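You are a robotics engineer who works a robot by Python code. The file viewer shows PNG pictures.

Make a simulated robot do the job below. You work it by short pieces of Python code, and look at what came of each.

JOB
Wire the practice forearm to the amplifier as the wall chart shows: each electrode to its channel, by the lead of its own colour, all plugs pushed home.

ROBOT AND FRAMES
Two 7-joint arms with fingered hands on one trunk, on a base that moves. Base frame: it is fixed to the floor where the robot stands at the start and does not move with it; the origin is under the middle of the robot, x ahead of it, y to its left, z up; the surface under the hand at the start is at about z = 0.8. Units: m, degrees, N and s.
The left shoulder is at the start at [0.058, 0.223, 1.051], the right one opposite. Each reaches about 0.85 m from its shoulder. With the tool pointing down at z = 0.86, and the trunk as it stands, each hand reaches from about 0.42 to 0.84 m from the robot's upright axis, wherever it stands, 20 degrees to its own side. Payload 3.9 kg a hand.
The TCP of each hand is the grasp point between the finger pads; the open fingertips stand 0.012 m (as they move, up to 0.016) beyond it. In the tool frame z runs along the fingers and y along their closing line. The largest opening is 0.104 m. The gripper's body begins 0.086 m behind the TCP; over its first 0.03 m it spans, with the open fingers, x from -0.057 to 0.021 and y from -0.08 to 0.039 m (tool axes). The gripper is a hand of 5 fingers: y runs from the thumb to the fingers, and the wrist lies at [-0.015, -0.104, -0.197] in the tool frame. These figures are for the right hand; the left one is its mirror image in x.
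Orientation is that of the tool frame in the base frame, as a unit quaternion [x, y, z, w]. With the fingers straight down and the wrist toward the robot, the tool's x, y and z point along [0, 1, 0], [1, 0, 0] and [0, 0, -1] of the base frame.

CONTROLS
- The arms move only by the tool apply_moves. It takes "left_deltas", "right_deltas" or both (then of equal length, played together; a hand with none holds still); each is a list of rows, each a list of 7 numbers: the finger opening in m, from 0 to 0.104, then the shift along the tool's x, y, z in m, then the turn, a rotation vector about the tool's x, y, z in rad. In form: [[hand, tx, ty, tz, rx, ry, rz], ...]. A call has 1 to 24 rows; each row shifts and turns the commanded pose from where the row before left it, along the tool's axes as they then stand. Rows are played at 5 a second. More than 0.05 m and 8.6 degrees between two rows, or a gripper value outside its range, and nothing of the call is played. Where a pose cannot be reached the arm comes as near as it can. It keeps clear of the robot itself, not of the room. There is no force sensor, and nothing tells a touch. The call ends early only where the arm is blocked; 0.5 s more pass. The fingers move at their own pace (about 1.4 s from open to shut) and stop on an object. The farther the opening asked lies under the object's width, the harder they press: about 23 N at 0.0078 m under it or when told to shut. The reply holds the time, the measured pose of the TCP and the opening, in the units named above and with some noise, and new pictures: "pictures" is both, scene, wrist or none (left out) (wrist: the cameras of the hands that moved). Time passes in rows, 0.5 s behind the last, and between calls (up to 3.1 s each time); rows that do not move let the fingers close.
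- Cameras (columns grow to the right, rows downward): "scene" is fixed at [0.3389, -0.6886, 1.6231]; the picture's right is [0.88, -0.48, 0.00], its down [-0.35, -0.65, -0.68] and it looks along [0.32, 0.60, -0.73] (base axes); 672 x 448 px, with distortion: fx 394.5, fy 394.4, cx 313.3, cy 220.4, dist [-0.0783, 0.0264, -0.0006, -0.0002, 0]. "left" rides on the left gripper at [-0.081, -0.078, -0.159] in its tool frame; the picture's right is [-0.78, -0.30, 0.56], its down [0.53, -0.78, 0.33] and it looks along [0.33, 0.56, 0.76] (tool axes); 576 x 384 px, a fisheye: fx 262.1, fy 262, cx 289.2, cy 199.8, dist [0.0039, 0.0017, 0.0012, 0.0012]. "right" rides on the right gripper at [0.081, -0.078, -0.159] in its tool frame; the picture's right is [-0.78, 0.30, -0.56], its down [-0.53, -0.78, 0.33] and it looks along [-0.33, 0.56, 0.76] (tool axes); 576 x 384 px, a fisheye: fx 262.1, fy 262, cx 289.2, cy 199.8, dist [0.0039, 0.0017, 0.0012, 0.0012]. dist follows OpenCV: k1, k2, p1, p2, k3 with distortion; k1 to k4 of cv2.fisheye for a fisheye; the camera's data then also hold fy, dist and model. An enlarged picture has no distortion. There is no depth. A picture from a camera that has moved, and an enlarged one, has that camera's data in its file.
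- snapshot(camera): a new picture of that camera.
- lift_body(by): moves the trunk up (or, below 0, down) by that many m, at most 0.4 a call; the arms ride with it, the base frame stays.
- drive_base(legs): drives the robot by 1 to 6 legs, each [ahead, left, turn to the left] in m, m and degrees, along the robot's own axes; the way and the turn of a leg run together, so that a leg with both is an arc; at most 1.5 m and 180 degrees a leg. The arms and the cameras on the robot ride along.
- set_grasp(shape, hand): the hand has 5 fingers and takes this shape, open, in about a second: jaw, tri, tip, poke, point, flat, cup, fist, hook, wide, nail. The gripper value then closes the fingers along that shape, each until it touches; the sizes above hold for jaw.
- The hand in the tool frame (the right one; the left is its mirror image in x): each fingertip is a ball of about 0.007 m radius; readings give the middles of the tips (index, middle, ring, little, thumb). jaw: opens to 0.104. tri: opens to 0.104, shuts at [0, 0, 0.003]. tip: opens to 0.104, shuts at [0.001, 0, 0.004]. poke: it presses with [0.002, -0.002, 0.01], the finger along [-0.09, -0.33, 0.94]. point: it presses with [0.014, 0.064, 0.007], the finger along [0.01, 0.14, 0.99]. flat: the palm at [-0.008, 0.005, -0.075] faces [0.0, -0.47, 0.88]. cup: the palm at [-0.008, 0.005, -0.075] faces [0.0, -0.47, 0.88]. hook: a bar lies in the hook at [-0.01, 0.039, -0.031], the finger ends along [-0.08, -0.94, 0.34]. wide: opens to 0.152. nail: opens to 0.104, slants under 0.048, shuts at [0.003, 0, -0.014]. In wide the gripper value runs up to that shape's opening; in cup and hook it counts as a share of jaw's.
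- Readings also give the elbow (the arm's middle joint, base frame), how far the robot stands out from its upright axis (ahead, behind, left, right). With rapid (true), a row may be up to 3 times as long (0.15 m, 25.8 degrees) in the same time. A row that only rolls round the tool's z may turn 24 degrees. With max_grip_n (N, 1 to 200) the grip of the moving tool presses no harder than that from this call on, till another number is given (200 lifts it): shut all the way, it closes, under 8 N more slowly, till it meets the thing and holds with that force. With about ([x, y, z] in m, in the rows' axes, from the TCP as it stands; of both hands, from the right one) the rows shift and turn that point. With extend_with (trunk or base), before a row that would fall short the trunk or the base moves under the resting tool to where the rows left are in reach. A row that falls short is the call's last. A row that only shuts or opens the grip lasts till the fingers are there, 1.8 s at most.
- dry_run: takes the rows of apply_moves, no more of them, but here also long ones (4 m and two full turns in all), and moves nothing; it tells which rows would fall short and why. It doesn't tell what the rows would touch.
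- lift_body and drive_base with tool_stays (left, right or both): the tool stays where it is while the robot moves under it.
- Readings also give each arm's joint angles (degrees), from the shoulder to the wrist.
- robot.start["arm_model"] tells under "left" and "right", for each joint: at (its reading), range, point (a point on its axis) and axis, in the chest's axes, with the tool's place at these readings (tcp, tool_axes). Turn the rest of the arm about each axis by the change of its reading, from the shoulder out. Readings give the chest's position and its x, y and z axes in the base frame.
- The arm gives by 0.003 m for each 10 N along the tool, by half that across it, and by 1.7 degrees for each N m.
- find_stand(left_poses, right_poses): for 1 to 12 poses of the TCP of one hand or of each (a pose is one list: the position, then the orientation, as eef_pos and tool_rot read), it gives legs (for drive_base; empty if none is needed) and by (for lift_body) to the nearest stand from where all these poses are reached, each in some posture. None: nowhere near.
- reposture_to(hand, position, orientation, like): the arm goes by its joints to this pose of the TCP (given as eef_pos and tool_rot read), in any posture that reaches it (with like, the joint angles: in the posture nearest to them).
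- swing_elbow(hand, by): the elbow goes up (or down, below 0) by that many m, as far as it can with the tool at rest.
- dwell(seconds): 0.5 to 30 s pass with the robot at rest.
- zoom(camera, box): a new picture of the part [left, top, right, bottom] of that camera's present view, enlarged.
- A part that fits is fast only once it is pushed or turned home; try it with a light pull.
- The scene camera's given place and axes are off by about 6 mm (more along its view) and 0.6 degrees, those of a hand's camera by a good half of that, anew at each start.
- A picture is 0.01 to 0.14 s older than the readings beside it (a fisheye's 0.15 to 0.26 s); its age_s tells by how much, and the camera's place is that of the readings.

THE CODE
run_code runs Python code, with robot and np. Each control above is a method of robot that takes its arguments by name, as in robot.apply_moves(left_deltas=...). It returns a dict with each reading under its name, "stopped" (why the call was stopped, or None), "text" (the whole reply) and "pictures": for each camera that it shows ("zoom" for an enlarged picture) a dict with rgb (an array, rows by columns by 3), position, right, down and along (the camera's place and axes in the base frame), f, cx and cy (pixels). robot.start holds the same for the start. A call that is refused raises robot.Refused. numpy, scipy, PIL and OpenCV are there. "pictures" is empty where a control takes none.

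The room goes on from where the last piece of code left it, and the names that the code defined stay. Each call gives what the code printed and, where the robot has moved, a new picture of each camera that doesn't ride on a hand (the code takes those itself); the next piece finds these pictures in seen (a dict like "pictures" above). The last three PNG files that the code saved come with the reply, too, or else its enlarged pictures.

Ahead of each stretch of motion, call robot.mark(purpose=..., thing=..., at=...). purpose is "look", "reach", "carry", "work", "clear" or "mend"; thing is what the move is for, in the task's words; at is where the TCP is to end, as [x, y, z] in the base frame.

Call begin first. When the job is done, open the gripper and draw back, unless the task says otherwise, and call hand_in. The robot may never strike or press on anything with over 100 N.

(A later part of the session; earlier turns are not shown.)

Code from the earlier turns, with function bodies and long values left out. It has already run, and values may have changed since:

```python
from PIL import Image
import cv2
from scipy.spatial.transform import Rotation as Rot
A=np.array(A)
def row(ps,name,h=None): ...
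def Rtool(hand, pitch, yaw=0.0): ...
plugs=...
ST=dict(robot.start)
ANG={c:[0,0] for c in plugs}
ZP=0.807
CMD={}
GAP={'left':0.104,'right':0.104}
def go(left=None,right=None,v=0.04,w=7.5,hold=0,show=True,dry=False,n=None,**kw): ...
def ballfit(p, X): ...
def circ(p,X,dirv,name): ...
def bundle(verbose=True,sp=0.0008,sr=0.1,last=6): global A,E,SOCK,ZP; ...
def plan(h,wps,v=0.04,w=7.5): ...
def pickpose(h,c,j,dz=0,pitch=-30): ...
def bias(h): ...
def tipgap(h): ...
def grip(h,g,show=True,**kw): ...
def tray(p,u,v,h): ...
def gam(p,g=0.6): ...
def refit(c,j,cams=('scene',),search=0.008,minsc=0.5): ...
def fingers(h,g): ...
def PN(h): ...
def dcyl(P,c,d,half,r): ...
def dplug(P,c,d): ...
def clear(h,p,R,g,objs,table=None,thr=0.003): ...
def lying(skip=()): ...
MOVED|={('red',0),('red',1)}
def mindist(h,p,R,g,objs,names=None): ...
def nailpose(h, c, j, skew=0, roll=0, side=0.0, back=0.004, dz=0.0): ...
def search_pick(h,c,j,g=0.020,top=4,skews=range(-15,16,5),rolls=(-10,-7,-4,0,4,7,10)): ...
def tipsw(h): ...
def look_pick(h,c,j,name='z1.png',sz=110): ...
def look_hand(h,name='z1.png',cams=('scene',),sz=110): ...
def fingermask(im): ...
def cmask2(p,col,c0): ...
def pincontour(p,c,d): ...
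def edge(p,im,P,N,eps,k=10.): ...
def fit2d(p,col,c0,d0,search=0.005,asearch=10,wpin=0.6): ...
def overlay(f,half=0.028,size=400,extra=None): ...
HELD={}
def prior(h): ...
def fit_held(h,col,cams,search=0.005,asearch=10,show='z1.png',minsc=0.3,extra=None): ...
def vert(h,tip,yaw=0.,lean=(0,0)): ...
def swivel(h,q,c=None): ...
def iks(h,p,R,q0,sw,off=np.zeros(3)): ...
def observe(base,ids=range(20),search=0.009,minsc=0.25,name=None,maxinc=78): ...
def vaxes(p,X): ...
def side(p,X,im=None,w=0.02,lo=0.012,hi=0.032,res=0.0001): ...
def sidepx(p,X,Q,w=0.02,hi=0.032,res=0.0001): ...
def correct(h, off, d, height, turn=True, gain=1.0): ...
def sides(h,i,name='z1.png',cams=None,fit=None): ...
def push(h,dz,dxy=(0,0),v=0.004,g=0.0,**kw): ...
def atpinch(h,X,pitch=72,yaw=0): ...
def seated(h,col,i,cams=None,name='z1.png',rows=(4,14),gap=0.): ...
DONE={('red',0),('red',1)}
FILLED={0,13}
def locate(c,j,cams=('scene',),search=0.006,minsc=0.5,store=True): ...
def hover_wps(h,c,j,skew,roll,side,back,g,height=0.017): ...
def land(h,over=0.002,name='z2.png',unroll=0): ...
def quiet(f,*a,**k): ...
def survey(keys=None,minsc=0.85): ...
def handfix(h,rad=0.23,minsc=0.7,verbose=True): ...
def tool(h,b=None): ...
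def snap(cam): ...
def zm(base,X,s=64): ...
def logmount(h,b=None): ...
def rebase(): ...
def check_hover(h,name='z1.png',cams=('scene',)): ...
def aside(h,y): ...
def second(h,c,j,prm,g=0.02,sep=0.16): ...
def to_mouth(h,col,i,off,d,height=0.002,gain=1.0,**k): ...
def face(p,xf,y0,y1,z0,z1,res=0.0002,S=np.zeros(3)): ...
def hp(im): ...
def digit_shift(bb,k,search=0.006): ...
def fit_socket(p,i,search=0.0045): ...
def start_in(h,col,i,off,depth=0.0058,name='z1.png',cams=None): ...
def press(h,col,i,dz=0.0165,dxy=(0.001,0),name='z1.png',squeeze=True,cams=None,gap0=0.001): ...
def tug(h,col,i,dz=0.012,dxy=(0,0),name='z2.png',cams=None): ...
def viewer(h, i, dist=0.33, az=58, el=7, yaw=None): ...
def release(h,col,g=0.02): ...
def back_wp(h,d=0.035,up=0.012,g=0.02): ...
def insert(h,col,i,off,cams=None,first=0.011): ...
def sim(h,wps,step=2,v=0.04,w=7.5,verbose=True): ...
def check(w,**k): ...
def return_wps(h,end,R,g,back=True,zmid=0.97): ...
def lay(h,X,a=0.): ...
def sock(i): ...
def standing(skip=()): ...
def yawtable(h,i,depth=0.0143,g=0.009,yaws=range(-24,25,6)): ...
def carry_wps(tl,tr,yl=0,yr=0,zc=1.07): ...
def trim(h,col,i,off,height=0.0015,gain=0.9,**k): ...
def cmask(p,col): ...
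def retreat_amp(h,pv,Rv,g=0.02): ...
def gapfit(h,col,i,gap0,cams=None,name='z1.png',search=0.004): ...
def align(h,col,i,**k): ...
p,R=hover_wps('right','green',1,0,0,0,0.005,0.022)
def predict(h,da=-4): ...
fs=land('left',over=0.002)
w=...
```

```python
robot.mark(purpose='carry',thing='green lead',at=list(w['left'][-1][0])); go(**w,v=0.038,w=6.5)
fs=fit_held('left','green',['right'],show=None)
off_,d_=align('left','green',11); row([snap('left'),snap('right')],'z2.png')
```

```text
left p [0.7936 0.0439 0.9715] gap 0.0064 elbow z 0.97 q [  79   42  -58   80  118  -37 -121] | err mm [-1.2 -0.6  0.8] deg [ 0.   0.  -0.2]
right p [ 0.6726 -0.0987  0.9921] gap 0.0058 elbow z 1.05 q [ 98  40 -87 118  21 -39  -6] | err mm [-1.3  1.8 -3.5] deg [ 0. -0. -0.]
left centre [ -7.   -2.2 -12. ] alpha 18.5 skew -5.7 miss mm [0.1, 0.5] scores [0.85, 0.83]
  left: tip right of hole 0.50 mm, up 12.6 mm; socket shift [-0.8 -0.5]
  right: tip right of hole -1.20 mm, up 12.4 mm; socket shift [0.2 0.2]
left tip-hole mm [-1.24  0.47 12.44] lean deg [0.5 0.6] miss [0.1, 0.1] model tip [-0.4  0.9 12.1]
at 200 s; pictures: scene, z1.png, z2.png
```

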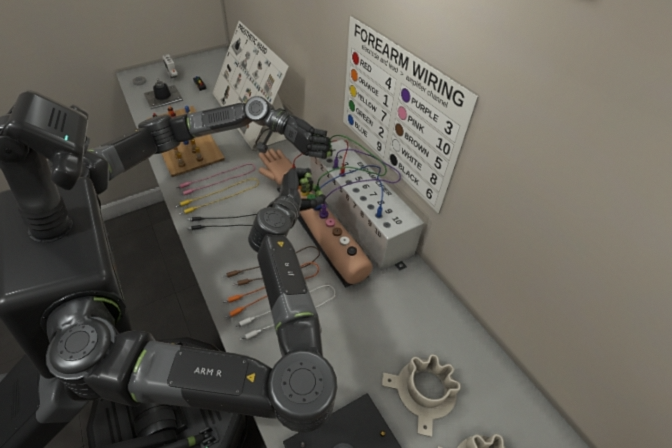

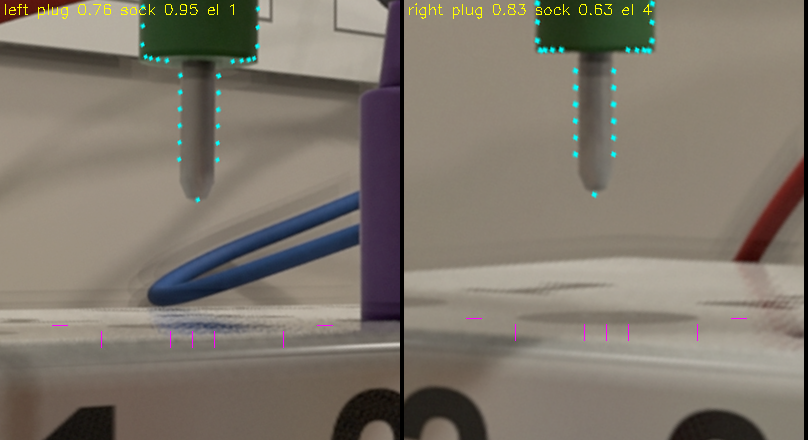

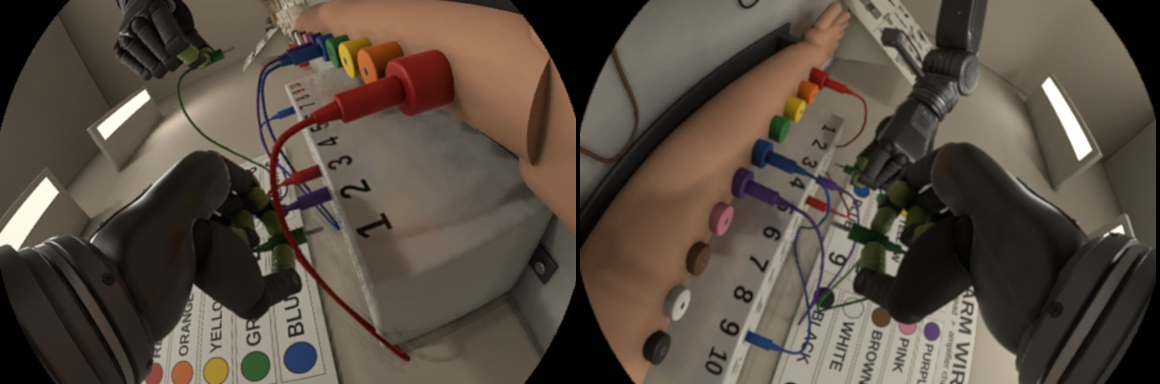

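```python
def finish(h,col,i,off,d,tol=0.001,gain=0.85):
    off,d=to_mouth(h,col,i,off*[0.85,0.85,1],d,height=0.002,gain=gain,name='z3.png')
    if np.hypot(*off[:2])>tol: print('not centred'); return off,d,None
    return off,d,insert(h,col,i,off*[0.7,0.7,1])
off_,d_,res=finish('left','green',11,off_,d_)
```

```text
left: tip right of hole -0.90 mm, up 2.8 mm; socket shift [-0.1 -1.6]
  right: tip right of hole 0.30 mm, up 2.9 mm; socket shift [0.2 0. ]
left tip-hole mm [0.84 0.37 2.81] lean deg [0.1 0.4] miss [0.0, 0.0] model tip [0.8 0.4 1.4]
gap mm [(10.3, 0.47), (9.9, 0.31)] top leans toward x,y [-0.4  1.2] lag [-0.2 -0.1  2.3]
[-0.0038, 0.0075, -0.0133] [-0.0015, -0.0122, -0.0145]
gap mm [(5.4, 0.48), (5.4, 0.45)] top leans toward x,y [3.2 0.7] lag [-1.5 -0.6  6.8]
[-0.0039, 0.009, -0.0129] [0.0001, -0.0109, -0.0158]
gap mm [(-2.4, 0.34), (-0.5, 0.36)] top leans toward x,y [-0.1 -4. ] lag [-1.   0.8 11.4]
at 205 s; pictures: scene, z3.png, z1.png, z2.png
```

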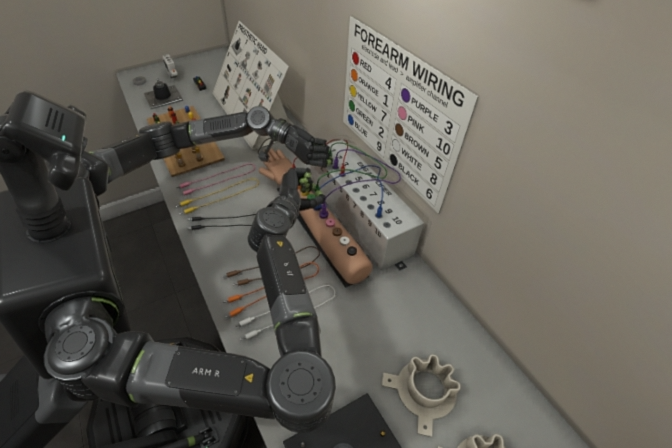

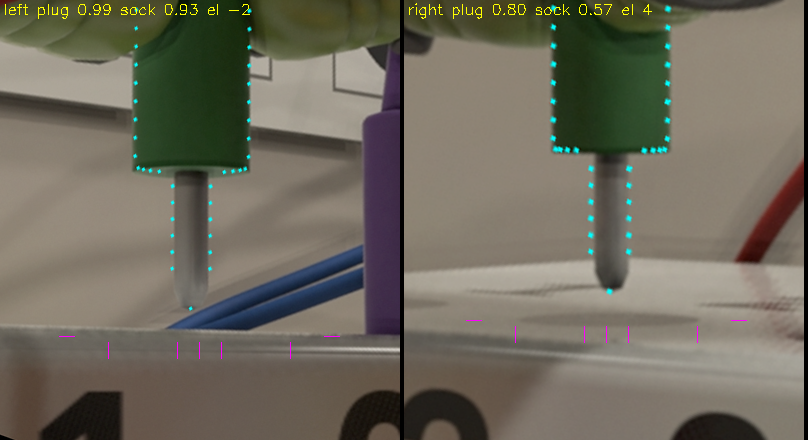

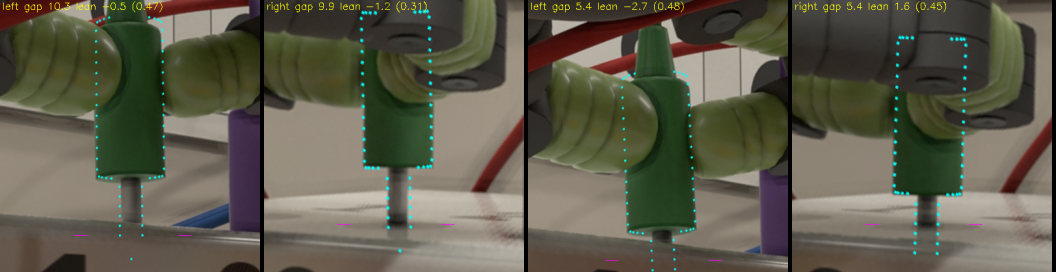

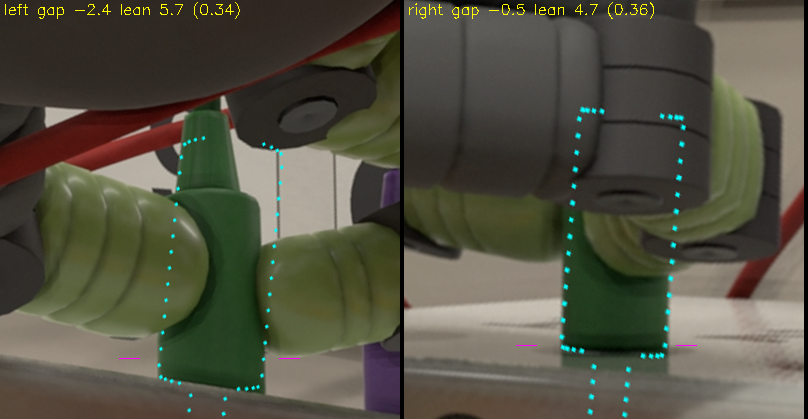

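```python
def handover(h,col,i,j,yaw,view=(0.36,56,8),cams=None):
    # h lets go of socket i and draws back to watch; the other hand brings its pin over socket j
    o='left' if h=='right' else 'right'
    fs=fit_held(o,col,cams or [h],show='z3.png',minsc=0.6,asearch=12)
    release(h,col); FILLED.add(i); pv,Rv=viewer(h,j,*view); pr,Rr=vert(o,sock(j)+[0,0,0.009],yaw)
    robot.mark(purpose='carry',thing='%s lead, plug to the %s electrode'%(col,col),at=list(pr)); p0,R0_=CMD[o]
    w={h:retreat_amp(h,pv,Rv),o:[(p0+(pr-p0)*[0.08,0.08,0],R0_,0,0.0016),(pr+[-0.004,0,0.03],Rr,0),(pr,Rr,0,0.012)]}
    check(w); go(**w,v=0.03)
    fs=fit_held(o,col,[h],show=None); return align(o,col,j)
o,L,ims=tug('left','green',11,0.0145)
if -0.002<o[1][0]<0.0012: off_,d_=handover('left','green',11,3,-18)
```

```text
gap mm [(4.5, 0.39), (0.2, 0.36)] top leans toward x,y [-0.1 -4. ] lag [-1.5 -0.6  0.1]
right centre [ 6.6  0.  -9.6] alpha 16.6 skew -2.1 miss mm [0.0, 0.2] scores [1.0, 0.81]
left end q [  69.   79.  -56.  113.  127.  -27. -121.] j6 max -27 j5 113..127 j7 -124..-107 max err mm 0.0 lowest elbow [0.38 0.34 0.96] max step 9
right end q [ 91.  13. -90. 103.   4. -69.   7.] j6 max -39 j5 4..22 j7 -7..7 max err mm 0.0 lowest elbow [ 0.47 -0.37  1.  ] max step 13
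14 rows; ['every row is in reach']
left p [0.6441 0.165  0.9713] gap 0.0212 elbow z 1.02 q [  68   79  -55  114  127  -27 -121] | err mm [ 0.9 -1.3  0. ] deg [-0.  -0.2 -0.1]
right p [ 0.6993 -0.019   0.9313] gap 0.0060 elbow z 1.00 q [ 91  13 -90 103   4 -70   7] | err mm [-0.3  2.6 -0.4] deg [-0.   0.2 -0.1]
right centre [  7.2  -1.2 -11.5] alpha 16.1 skew -3.3 miss mm [0.1, 0.6] scores [0.87, 1.02]
  right: tip right of hole -1.40 mm, up 10.5 mm; socket shift [ 1.  -1.4]
  left: tip right of hole 1.10 mm, up 9.4 mm; socket shift [ 1.6 -0.1]
right tip-hole mm [-2.15  1.19 10.03] lean deg [-2.1 -0. ] miss [0.4, 0.4] model tip [-2.8 -0.3  8.9]
at 211 s; pictures: scene, z2.png, z3.png, z1.png
```

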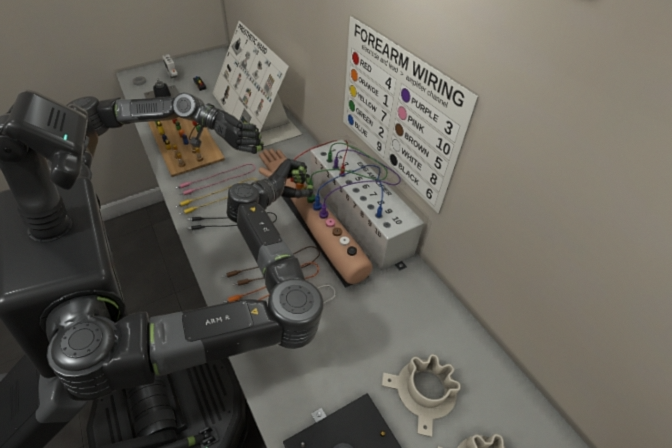

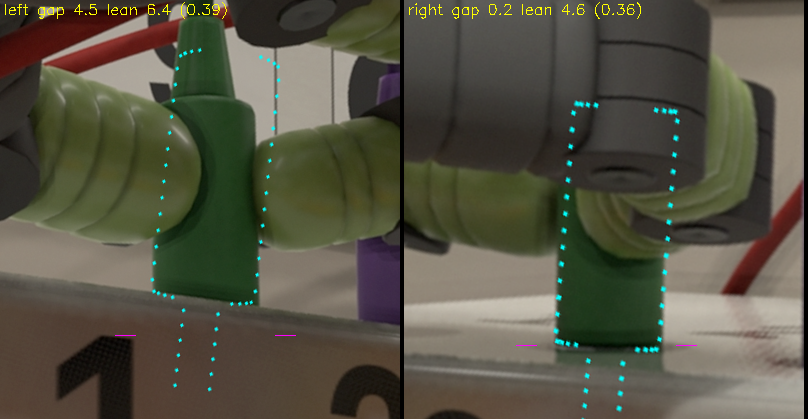

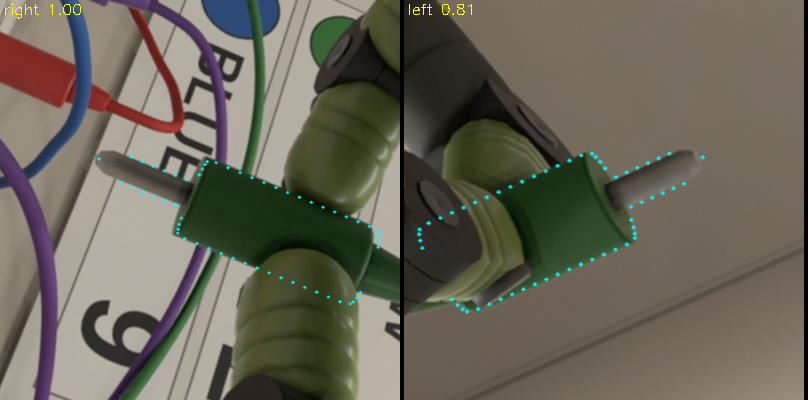

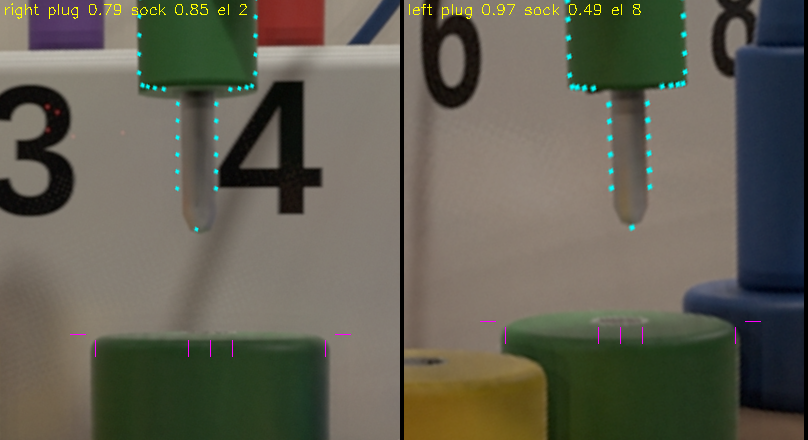

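```python
off_,d_,res=finish('right','green',3,off_,d_)
```

```text
right: tip right of hole -0.40 mm, up 5.6 mm; socket shift [ 2.  -4.9]
  left: tip right of hole 0.00 mm, up 5.9 mm; socket shift [2.  0.6]
right tip-hole mm [-0.21  0.35  5.8 ] lean deg [ 1.  -1.1] miss [0.2, 0.2] model tip [-1.  -1.7  0.9]
gap mm [(8.8, 0.26), (9.3, 0.19)] top leans toward x,y [-4.4  1.2] lag [-1.   1.5  0.7]
[0.0028, 0.0078, -0.0138] [0.0019, -0.0121, -0.0155]
gap mm [(0.7, 0.18), (2.2, 0.14)] top leans toward x,y [-2.7 -0.5] lag [-0.6  0.8  2.6]
[0.0028, 0.0078, -0.0138] [0.001, -0.0113, -0.0161]
gap mm [(2.6, 0.16), (-0.4, 0.11)] top leans toward x,y [1.4 3.2] lag [-3.   1.7  6.2]
at 216 s; pictures: scene, z3.png, z1.png, z2.png
```

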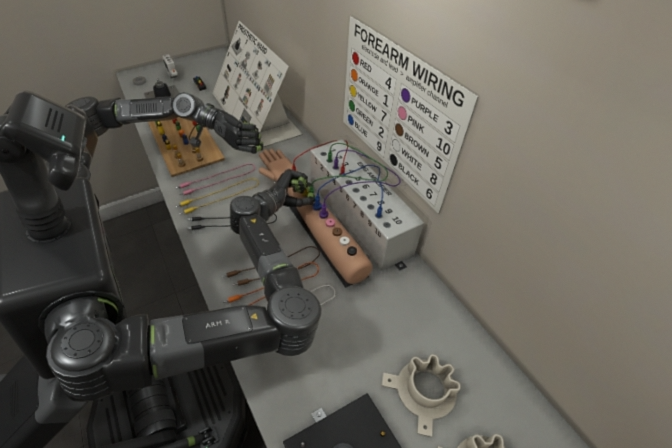

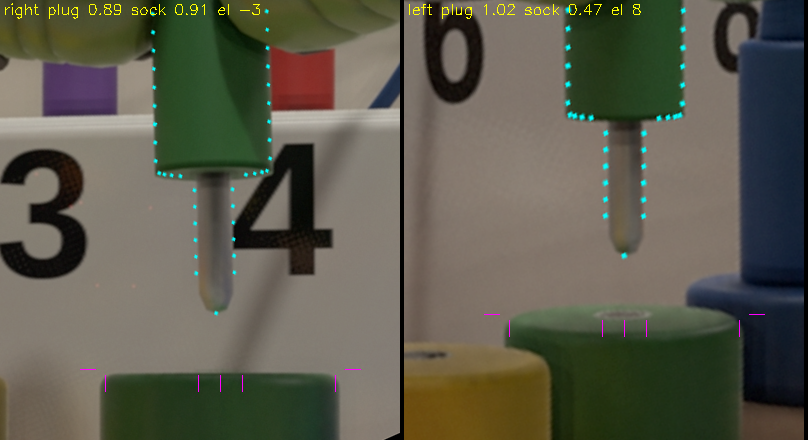

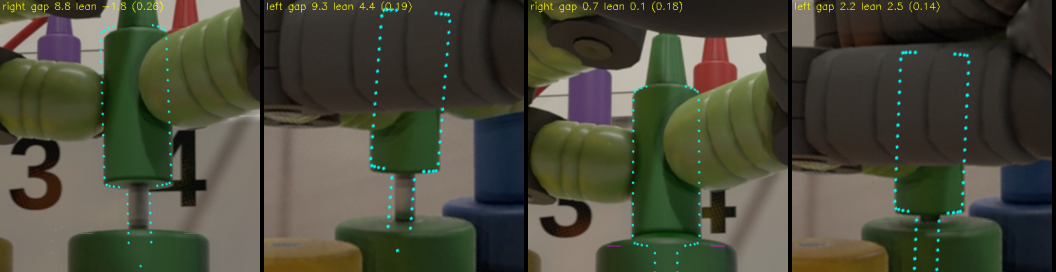

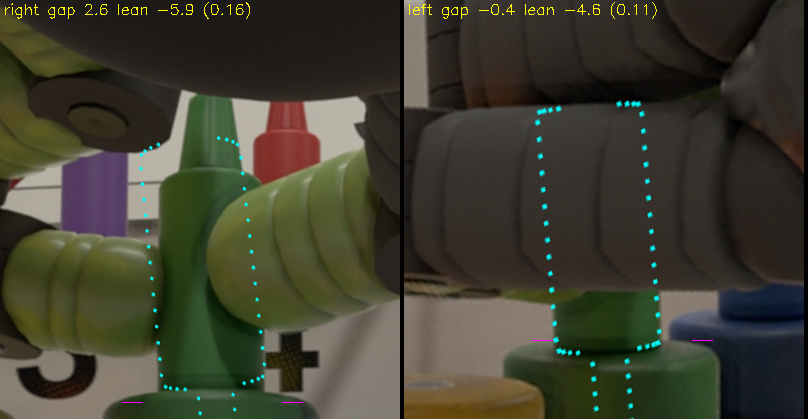

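```python
a=sides('right',3,None)
o=tug('right','green',3,0.010,name=None)
b=sides('right',3,None)
row(a+b,'z1.png')
```

```text
gap mm [(-1.0, 0.16), (-1.8, 0.13)] top leans toward x,y [ 3.6 -0. ] lag [-4.   3.1 -0.9]
at 217 s; pictures: scene, z1.png
```

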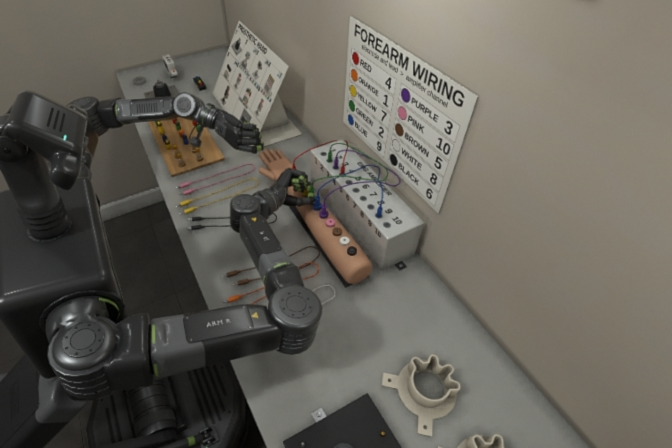

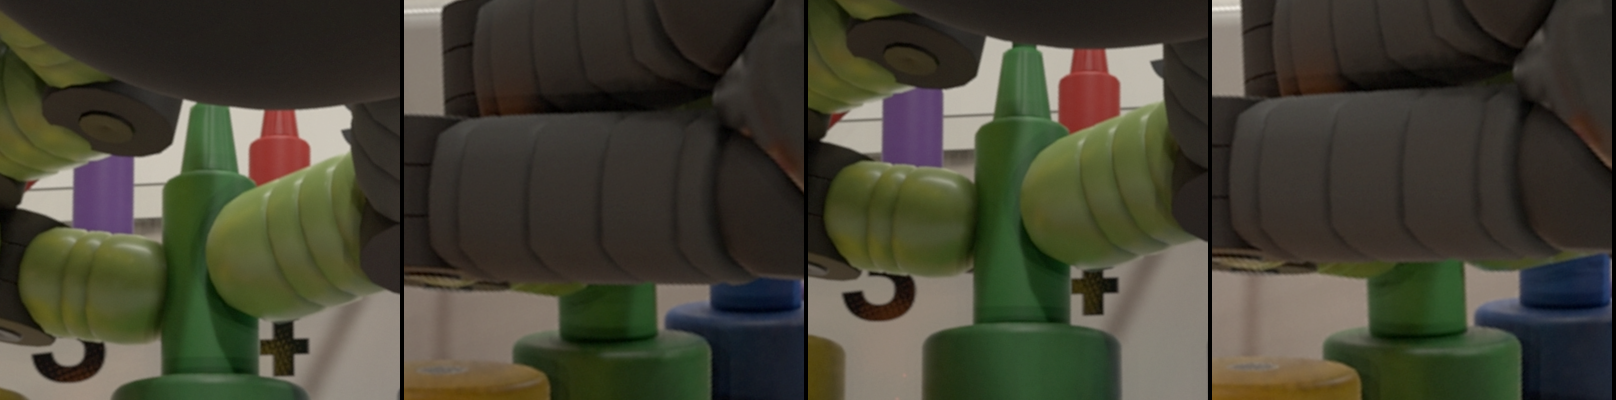

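```python
b=snap('scene')
z=robot.zoom(camera='scene',box=[205,225,355,325])['pictures']['zoom']
cv2.imwrite('z1.png',cv2.cvtColor(gam(z,0.8),cv2.COLOR_RGB2BGR))
z=robot.zoom(camera='scene',box=[285,120,435,260])['pictures']['zoom']
cv2.imwrite('z2.png',cv2.cvtColor(gam(z,0.8),cv2.COLOR_RGB2BGR))
print(plugs); print({k:np.round(np.degrees(v),1) for k,v in ANG.items()}); print(DONE, MOVED, FILLED)
print(CMD, GAP)
```

```text
{'pink': [(np.float64(0.41025202343640305), np.float64(0.2896904424784744)), (np.float64(0.4106647091039915), np.float64(0.2532776248874731))], 'yellow': [(np.float64(0.39003827107697203), np.float64(0.21199871359082953)), (np.float64(0.39145242008139536), np.float64(0.1760948313848376))], 'black': [(np.float64(0.4014304151367373), np.float64(0.13370959464821353)), (np.float64(0.3927771146807579), np.float64(0.10029217012322153))], 'red': [(0.401, 0.0465), (np.float64(0.3998023711548877), np.float64(0.012187989169119126))], 'blue': [(np.float64(0.3925395392203957), np.float64(-0.01792975792541074)), (np.float64(0.3929443931629799), np.float64(-0.05341428746410004))], 'brown': [(np.float64(0.42100863630221763), np.float64(-0.09165323556299776)), (np.float64(0.4394616064135217), np.float64(-0.12765702745246799))], 'orange': [(np.float64(0.40215002409870904), np.float64(-0.16076671311779822)), (np.float64(0.39279161805006674), np.float64(-0.1965739227667917))], 'white': [(np.float64(0.40354395007918464), np.float64(-0.23081202919210309)), (np.float64(0.40352094788164267), np.float64(-0.26665494597157485))], 'purple': [(np.float64(0.3905213285340097), np.float64(-0.299870290428897)), (np.float64(0.3952319281589642), np.float64(-0.33767771500151467))], 'green': [(np.float64(0.4592223037259782), np.float64(-0.31940285160700604)), (np.float64(0.45312135372921886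), np.float64(-0.4149046963844577))]}
{'pink': array([0.6, 0.1]), 'yellow': array([2.4, 2.8]), 'black': array([-21.7, -17.8]), 'red': array([-7.7,  0. ]), 'blue': array([-1.5,  2.5]), 'brown': array([ -5.9, -12.3]), 'orange': array([-4.7,  5.3]), 'white': array([0.4, 0.3]), 'purple': array([-1.4,  2.1]), 'green': array([ 1.8, 15.5])}
{('red', 0), ('green', 1), ('purple', 1), ('blue', 0), ('green', 0), ('purple', 0), ('red', 1), ('blue', 1)} {('black', 0), ('brown', 0), ('red', 0), ('yellow', 1), ('white', 0), ('blue', 0), ('white', 1), ('purple', 1), ('pink', 1), ('green', 0), ('purple', 0), ('orange', 1), ('red', 1), ('blue', 1), ('orange', 0), ('brown', 1)} {0, 4, 5, 11, 12, 13, 18}
{'left': (array([0.6432, 0.1663, 0.9713]), array([[ 0.3023, -0.2079,  0.9303],
       [-0.0642, -0.9781, -0.1977],
       [ 0.9511,  0.    , -0.309 ]])), 'right': (array([ 0.7042, -0.0232,  0.9058]), array([[-0.2322,  0.3076,  0.9228],
       [ 0.1214,  0.9504, -0.2863],
       [-0.9651,  0.0455, -0.258 ]]))} {'left': 0.02, 'right': 0.0}
at 217 s; pictures: z1.png, z2.png
```

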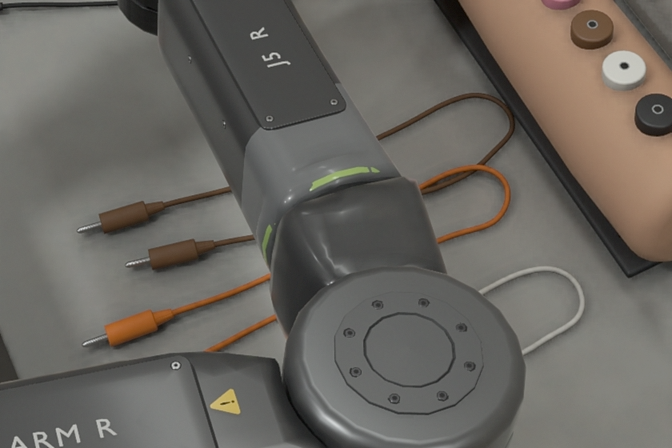

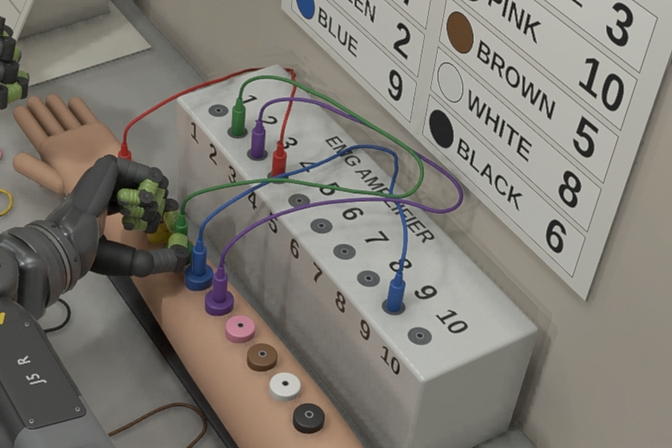

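```python
survey([('brown',0),('brown',1),('orange',0)])
for g in (0.018,0.02): search_pick('right','brown',1,g)
# cord crossing close-up
z=robot.zoom(camera='scene',box=[280,240,330,284])['pictures']['zoom']
Image.fromarray(gam(z,0.7)).save('z1.png')
print(ST['text'] if 'text' in ST else ST)
```

```text
survey {('brown', 0): [3.1, 0.3], ('brown', 1): [-0.0, -0.1], ('orange', 0): [-0.0, -0.0]}
cost,skew,roll,side,back,target mm,others mm [0.25, 5.0, 0.0, 0.0, 0.005, 3.622, 3.4387]
cost,skew,roll,side,back,target mm,others mm [0.35, 5.0, 0.0, 0.0, 0.003, 3.622, 1.4636]
cost,skew,roll,side,back,target mm,others mm [0.3802, 0.0, 0.0, 0.0, 0.005, 3.6258, 0.6198]
cost,skew,roll,side,back,target mm,others mm [0.4, 0.0, 4.0, 0.0, 0.005, 3.974, 1.7792]
cost,skew,roll,side,back,target mm,others mm [0.25, 5.0, 0.0, 0.0, 0.005, 4.6108, 3.3856]
cost,skew,roll,side,back,target mm,others mm [0.35, 5.0, 0.0, 0.0, 0.003, 4.6108, 1.4538]
cost,skew,roll,side,back,target mm,others mm [0.3599, 0.0, 0.0, 0.0, 0.005, 4.6184, 0.6401]
cost,skew,roll,side,back,target mm,others mm [0.4, 0.0, 4.0, 0.0, 0.005, 4.9593, 1.7545]
time: 216.9
left_eef_pos: [0.6441, 0.1665, 0.9714]
left_tool_rot: [0.804, -0.084, 0.585, 0.061]
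left_finger_gap: 0.0212
left_shape: nail
left_fingertips: [[-0.0035, 0.0179, -0.0142], [0.0088, -0.0042, -0.0466], [0.0247, -0.0067, -0.0556], [0.0361, -0.0081, -0.0619], [-0.0028, -0.0179, -0.0141]]
left_joint angles: [68.4, 78.8, -54.9, 113.4, 127.2, -27.0, -121.3]
left_elbow: [0.2231, 0.4536, 1.0176]
right_eef_pos: [0.7002, -0.0201, 0.9049]
right_tool_rot: [0.136, 0.782, -0.077, 0.604]
right_finger_gap: 0.0058
right_shape: nail
right_fingertips: [[0.0035, 0.0081, -0.0138], [-0.0079, -0.0035, -0.0585], [-0.0253, -0.0054, -0.0644], [-0.0374, -0.0057, -0.0702], [0.003, -0.0136, -0.015]]
right_joint angles: [88.4, 13.1, -92.3, 101.3, -1.7, -68.0, 9.8]
right_elbow: [0.4646, -0.3682, 0.984]
right joints allow a turn about the tool's z of: [120.0, -120.0]
trunk travel left (down, up): [-0.174, 0.217]
robot x, y, heading: [0.0908, -0.0897, -0.0]
stands out: [0.616, 0.425, 0.613, 0.329]
chest position: [0.1093, -0.0881, 1.0545]
chest axes: [[0.9855, -0.001, -0.1698], [0.0008, 1.0, -0.0016], [0.1698, 0.0015, 0.9855]]
at 217 s; pictures: z1.png
```

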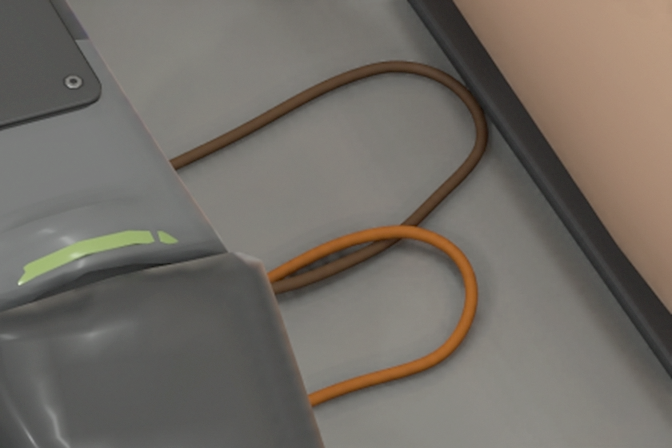

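```python
p,R=hover_wps('right','brown',1,5,0,0,0.005,0.02)
w=dict(right=return_wps('right',p,R,0.02,back=True),left=return_wps('left',np.array([0.46,0.06,0.9]),Rtool('left',-21,0),0.018,back=False))
print([np.round(x[0],3) for x in w['right']],[np.round(x[0],3) for x in w['left']])
check(w,w=7) if False else (sim('right',w['right']),sim('left',w['left']),go(**w,w=7,dry=True))
```

```text
[array([ 0.671, -0.013,  0.918]), array([ 0.55 , -0.076,  0.97 ]), array([ 0.449, -0.128,  0.857]), array([ 0.441, -0.128,  0.812])] [array([0.55 , 0.108, 0.97 ]), array([0.46, 0.06, 0.9 ])]
right end q [ 68.  43. -64. 119.  92. -67.   2.] j6 max -67 j5 -1..98 j7 -2..10 max err mm 0.0 lowest elbow [ 0.37 -0.52  0.93] max step 12
left end q [ 88.  54. -70. 109. 124. -82. -28.] j6 max -29 j5 98..124 j7 -102..-28 max err mm 0.0 lowest elbow [0.35 0.39 1.01] max step 19
24 rows; ['every row is in reach']
at 217 s; pictures: scene
```

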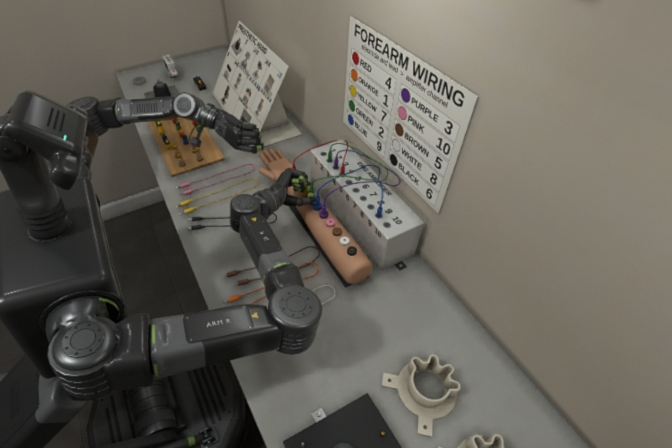

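```python
release('right','green'); FILLED.add(3)
robot.mark(purpose='reach',thing='brown lead, right plug (to unhook it from the orange lead)',at=list(p-[0,0,0.017]))
go(**w,w=7)
check_hover('right')
b=snap('right'); bl=snap('left')
row([gam(zm(b,np.array([0.53,-0.15,0.803]),190),0.7),gam(zm(bl,np.array([0.55,-0.15,0.803]),130),0.7)],'z2.png')
```

```text
left p [0.4599 0.0604 0.8994] gap 0.0176 elbow z 1.02 q [ 90  55 -72 109 125 -81 -29] | err mm [-0.1  0.4 -0.6] deg [-0.2 -0.   0. ]
right p [ 0.442  -0.1254  0.8104] gap 0.0202 elbow z 0.92 q [ 68  42 -64 119  92 -67   2] | err mm [ 0.6  2.6 -1.6] deg [-0.3  0.   0.2]
  right brown 1 [ 0.4399 -0.1282] ang -12.7 score 1.08
  scene brown 1 [ 0.4395 -0.1278] ang -12.6 score 1.02
right to go mm [  0.4  -1.3 -16. ] tipgap 0.0226
at 224 s; pictures: scene, z1.png, z2.png
```

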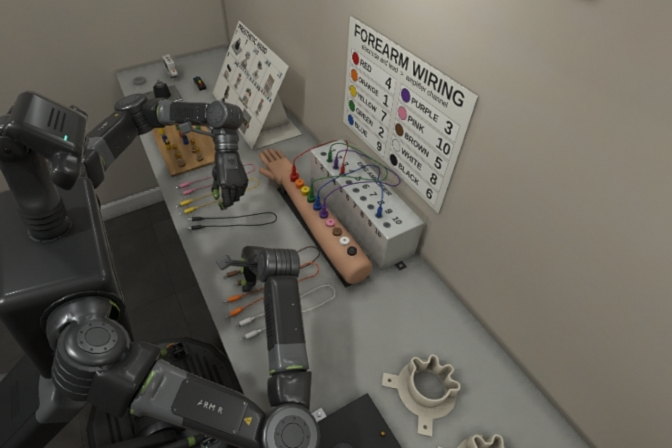

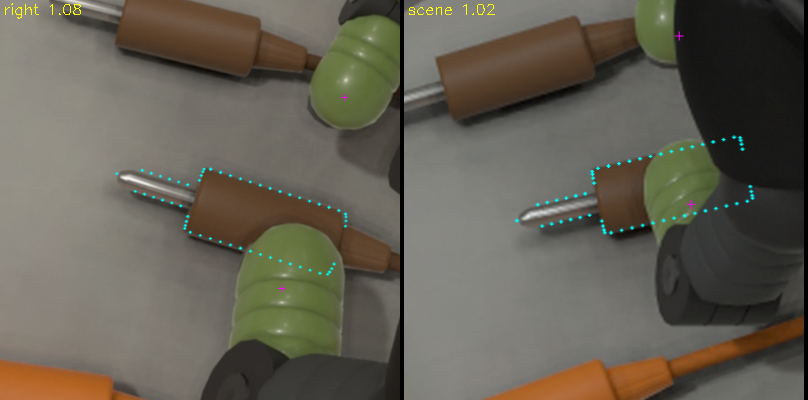

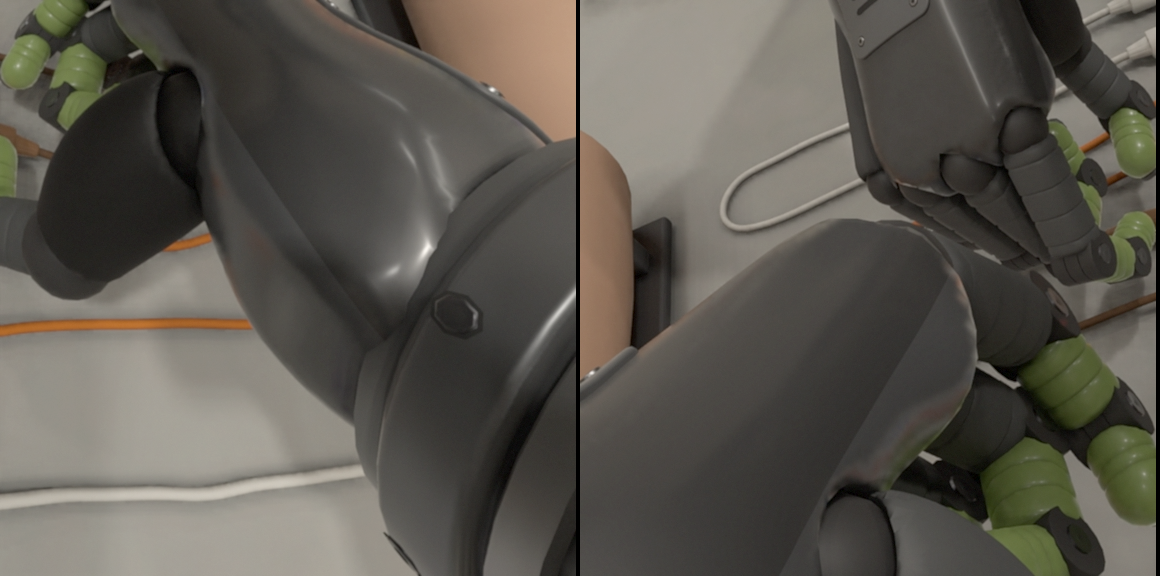

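```python
fs=land('right',over=0.0027)
b=snap('right'); bs=snap('scene')
Image.fromarray(gam(zm(bs,np.array([0.5,-0.17,0.803]),110),0.7)).save('z1.png')
```

```text
landed lag mm [-0.6  3.2  0.5]
right grip 0.0 reads 0.0094 tips 0.0095 [0.0022, 0.0099, -0.0131] [0.0033, -0.0137, -0.0157] t 225.7
tipgap 0.0078
right centre [  5.9  -0.8 -11.7] alpha 21.3 skew -6.0 miss mm [0.1, 0.6] scores [1.0, 0.55, 0.91]
at 227 s; pictures: scene, z2.png, z1.png
```

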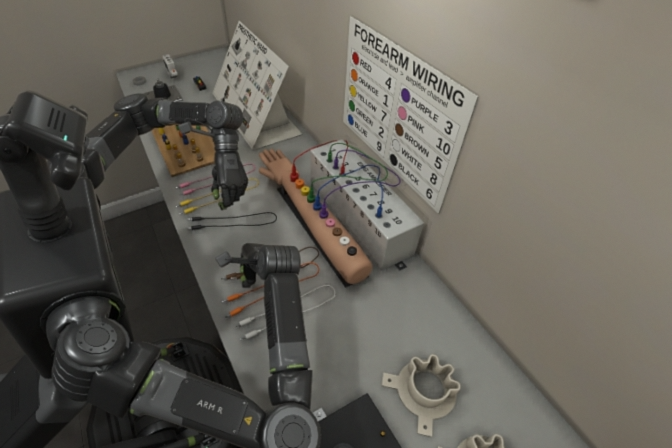

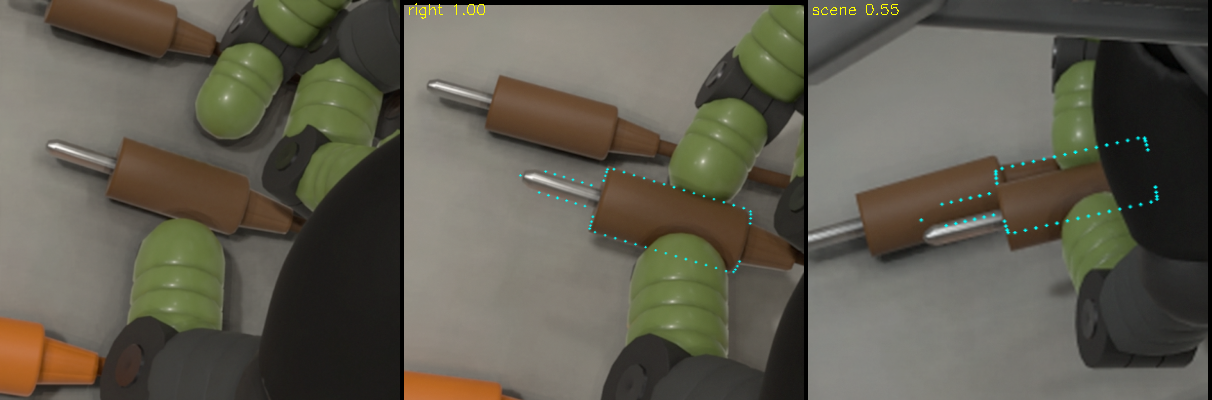

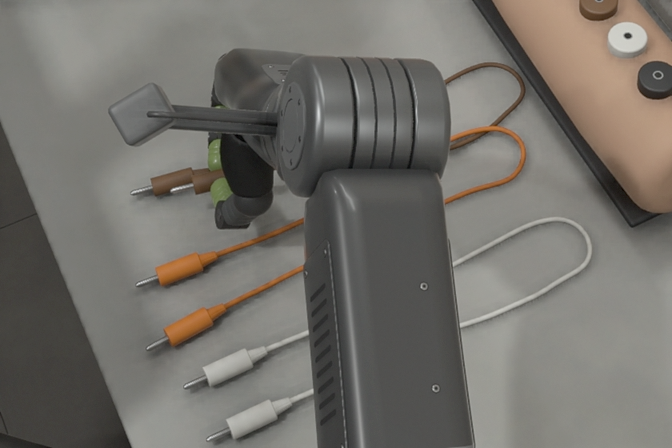

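```python
def onplane(p,uv,z):
    d=np.array(p['along'])+np.array(p['right'])*(uv[0]-p['cx'])/p['f']+np.array(p['down'])*(uv[1]-p['cy'])/p['f']; o=np.array(p['position']); return o+d*(z-o[2])/d[2]
zz=zm(bs,np.array([0.5,-0.17,0.803]),110)
for nm,uv in dict(o0=(180,268),o0t=(218,256),o0a=(260,241),o0b=(302,222),o0c=(452,139),o1=(188,326),o1t=(226,306),o1a=(265,287),o1b=(303,268),o1c=(446,199),b1=(452,147)).items(): print(nm,np.round(onplane(zz,uv,0.803),4))
print(plugs['orange'])
b=snap('right'); Image.fromarray(gam(b,0.7)).save('z1.png')
b=snap('left'); Image.fromarray(gam(b,0.7)).save('z2.png')
```

```text
o0 [ 0.4029 -0.1543  0.803 ]
o0t [ 0.426  -0.1573  0.803 ]
o0a [ 0.4522 -0.1596  0.803 ]
o0b [ 0.4799 -0.1592  0.803 ]
o0c [ 0.589  -0.1475  0.803 ]
o1 [ 0.3933 -0.193   0.803 ]
o1t [ 0.4176 -0.1913  0.803 ]
o1a [ 0.4426 -0.1904  0.803 ]
o1b [ 0.4676 -0.1892  0.803 ]
o1c [ 0.5649 -0.1861  0.803 ]
b1 [ 0.5861 -0.153   0.803 ]
[(np.float64(0.4021364097008506), np.float64(-0.16079832277102435)), (np.float64(0.39279161805006674), np.float64(-0.1965739227667917))]
at 227 s; pictures: z1.png, z2.png
```

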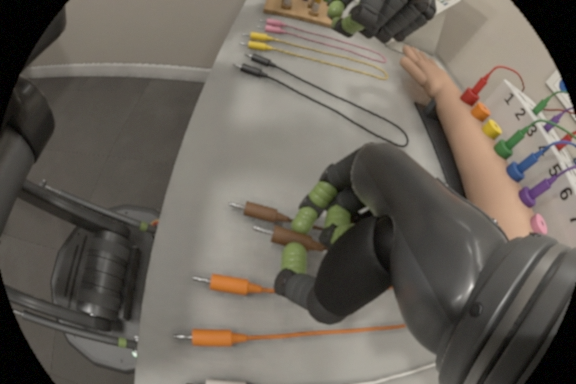

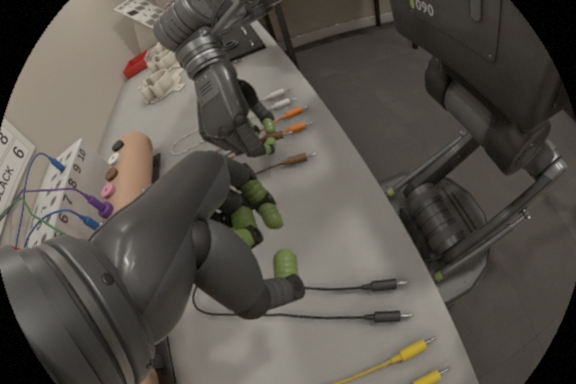

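```python
X=np.array([0.459,-0.1755,ZP+0.003])
p,R=lay('right',X,np.radians(2))
print(np.round(p,4),np.round(CMD['right'][0],4))
p0,R0_=CMD['right']
w=dict(right=[((p0+p)/2*[1,1,0]+[0,0,p0[2]+0.003],R,0),(p+[0,0,0.014],R,0),(p,R,0,0.006)])
check(w)
robot.mark(purpose='carry',thing='brown lead, right plug over the orange lead to unhook it',at=list(p))
go(**w,v=0.014)
fs=fit_held('right','brown',['scene'],show='z1.png')
P,Q=tool('right'); print('plug centre',np.round(P+Q@HELD['right'][0],4),'ZP',ZP)
Image.fromarray(gam(zm(snap('right'),X,150),0.7)).save('z2.png')
```

```text
[ 0.4603 -0.1748  0.7976] [ 0.4418 -0.1293  0.8233]
right end q [ 67.  43. -61. 109. 103. -77. -22.] j6 max -73 j5 99..104 j7 -22..-8 max err mm 0.0 lowest elbow [ 0.36 -0.53  0.92] max step 11
6 rows; ['every row is in reach']
left p [0.4597 0.0603 0.8996] gap 0.0176 elbow z 1.02 q [ 90  55 -72 109 125 -81 -29] | err mm [-0.3  0.3 -0.4] deg [-0.2 -0.1  0.2]
right p [ 0.4587 -0.1741  0.797 ] gap 0.0058 elbow z 0.92 q [ 67  43 -61 110 103 -76 -22] | err mm [-1.6  0.7 -0.6] deg [-0.   0.2  0.1]
right centre [  5.3   0.1 -10. ] alpha 23.2 skew -4.9 miss mm [0.1, 0.6] scores [1.04, 0.86]
plug centre [ 0.4586 -0.1744  0.8086] ZP 0.8076143184296165
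at 229 s; pictures: scene, z1.png, z2.png
```

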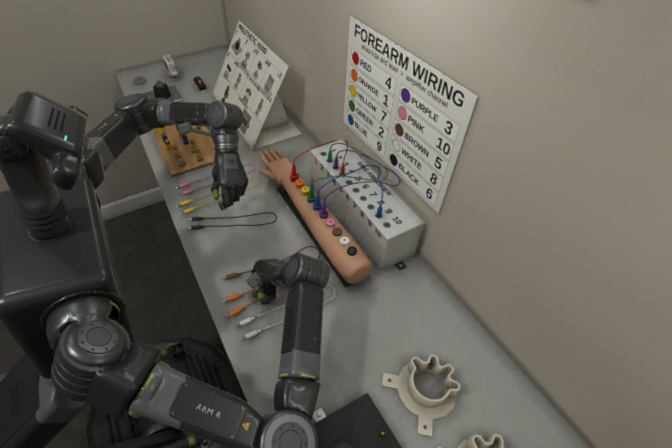

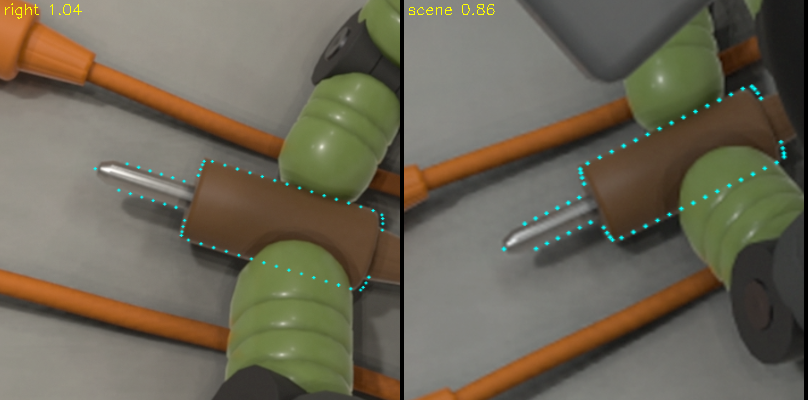

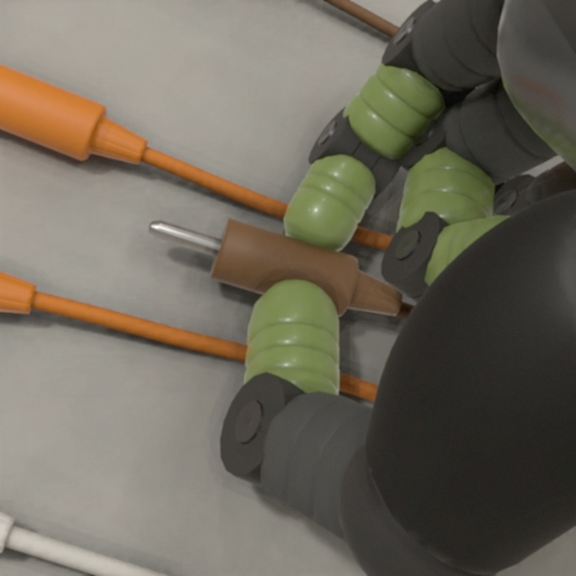

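```python
plugs['brown'][1]=(0.4586,-0.1744); ANG['brown'][1]=np.radians(2); DONE.discard(('brown',1)); MOVED.add(('brown',1))
survey([('orange',0),('orange',1),('white',0),('white',1),('brown',0)])
prm=search_pick('left','orange',0,0.018)
prm=search_pick('left','orange',0,0.02)
print('right, orange1 once orange0 is up'); DONE.add(('orange',0)); search_pick('right','orange',1,0.02); DONE.discard(('orange',0))
```

```text
survey {('orange', 0): [-0.2, 3.2], ('orange', 1): [0.3, 0.5], ('white', 0): [0.0, 0.1], ('white', 1): [-0.1, 0.2], ('brown', 0): [-3.5, -5.8]}
cost,skew,roll,side,back,target mm,others mm [1.2765, 0.0, 10.0, 0.002, 0.005, 2.9666, 0.9235]
cost,skew,roll,side,back,target mm,others mm [1.3434, 0.0, 10.0, 0.002, 0.003, 2.9666, 0.9566]
cost,skew,roll,side,back,target mm,others mm [1.3746, 5.0, 10.0, 0.0, 0.005, 3.7877, 0.8754]
cost,skew,roll,side,back,target mm,others mm [1.45, 5.0, 10.0, 0.002, 0.005, 2.9707, 1.7068]
cost,skew,roll,side,back,target mm,others mm [1.45, 5.0, 10.0, 0.002, 0.005, 3.9265, 1.4063]
cost,skew,roll,side,back,target mm,others mm [1.5, 10.0, 10.0, 0.0, 0.005, 4.6024, 2.0519]
cost,skew,roll,side,back,target mm,others mm [1.5523, 5.0, 10.0, 0.0, 0.005, 4.7461, 0.6977]
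cost,skew,roll,side,back,target mm,others mm [1.6, 10.0, 10.0, 0.0, 0.003, 4.6024, 1.2842]
right, orange1 once orange0 is up
cost,skew,roll,side,back,target mm,others mm [1.4448, 0.0, -10.0, -0.002, 0.003, 4.4475, 0.8552]
cost,skew,roll,side,back,target mm,others mm [1.4492, -5.0, -10.0, 0.0, 0.005, 4.1238, 0.8008]
cost,skew,roll,side,back,target mm,others mm [1.45, -5.0, -10.0, -0.002, 0.005, 4.3448, 1.3017]
cost,skew,roll,side,back,target mm,others mm [1.4887, 0.0, -10.0, -0.002, 0.005, 4.4475, 0.7113]
at 229 s; pictures: 1533_zoom.png, 1535_zoom.png, 1537_zoom.png
```

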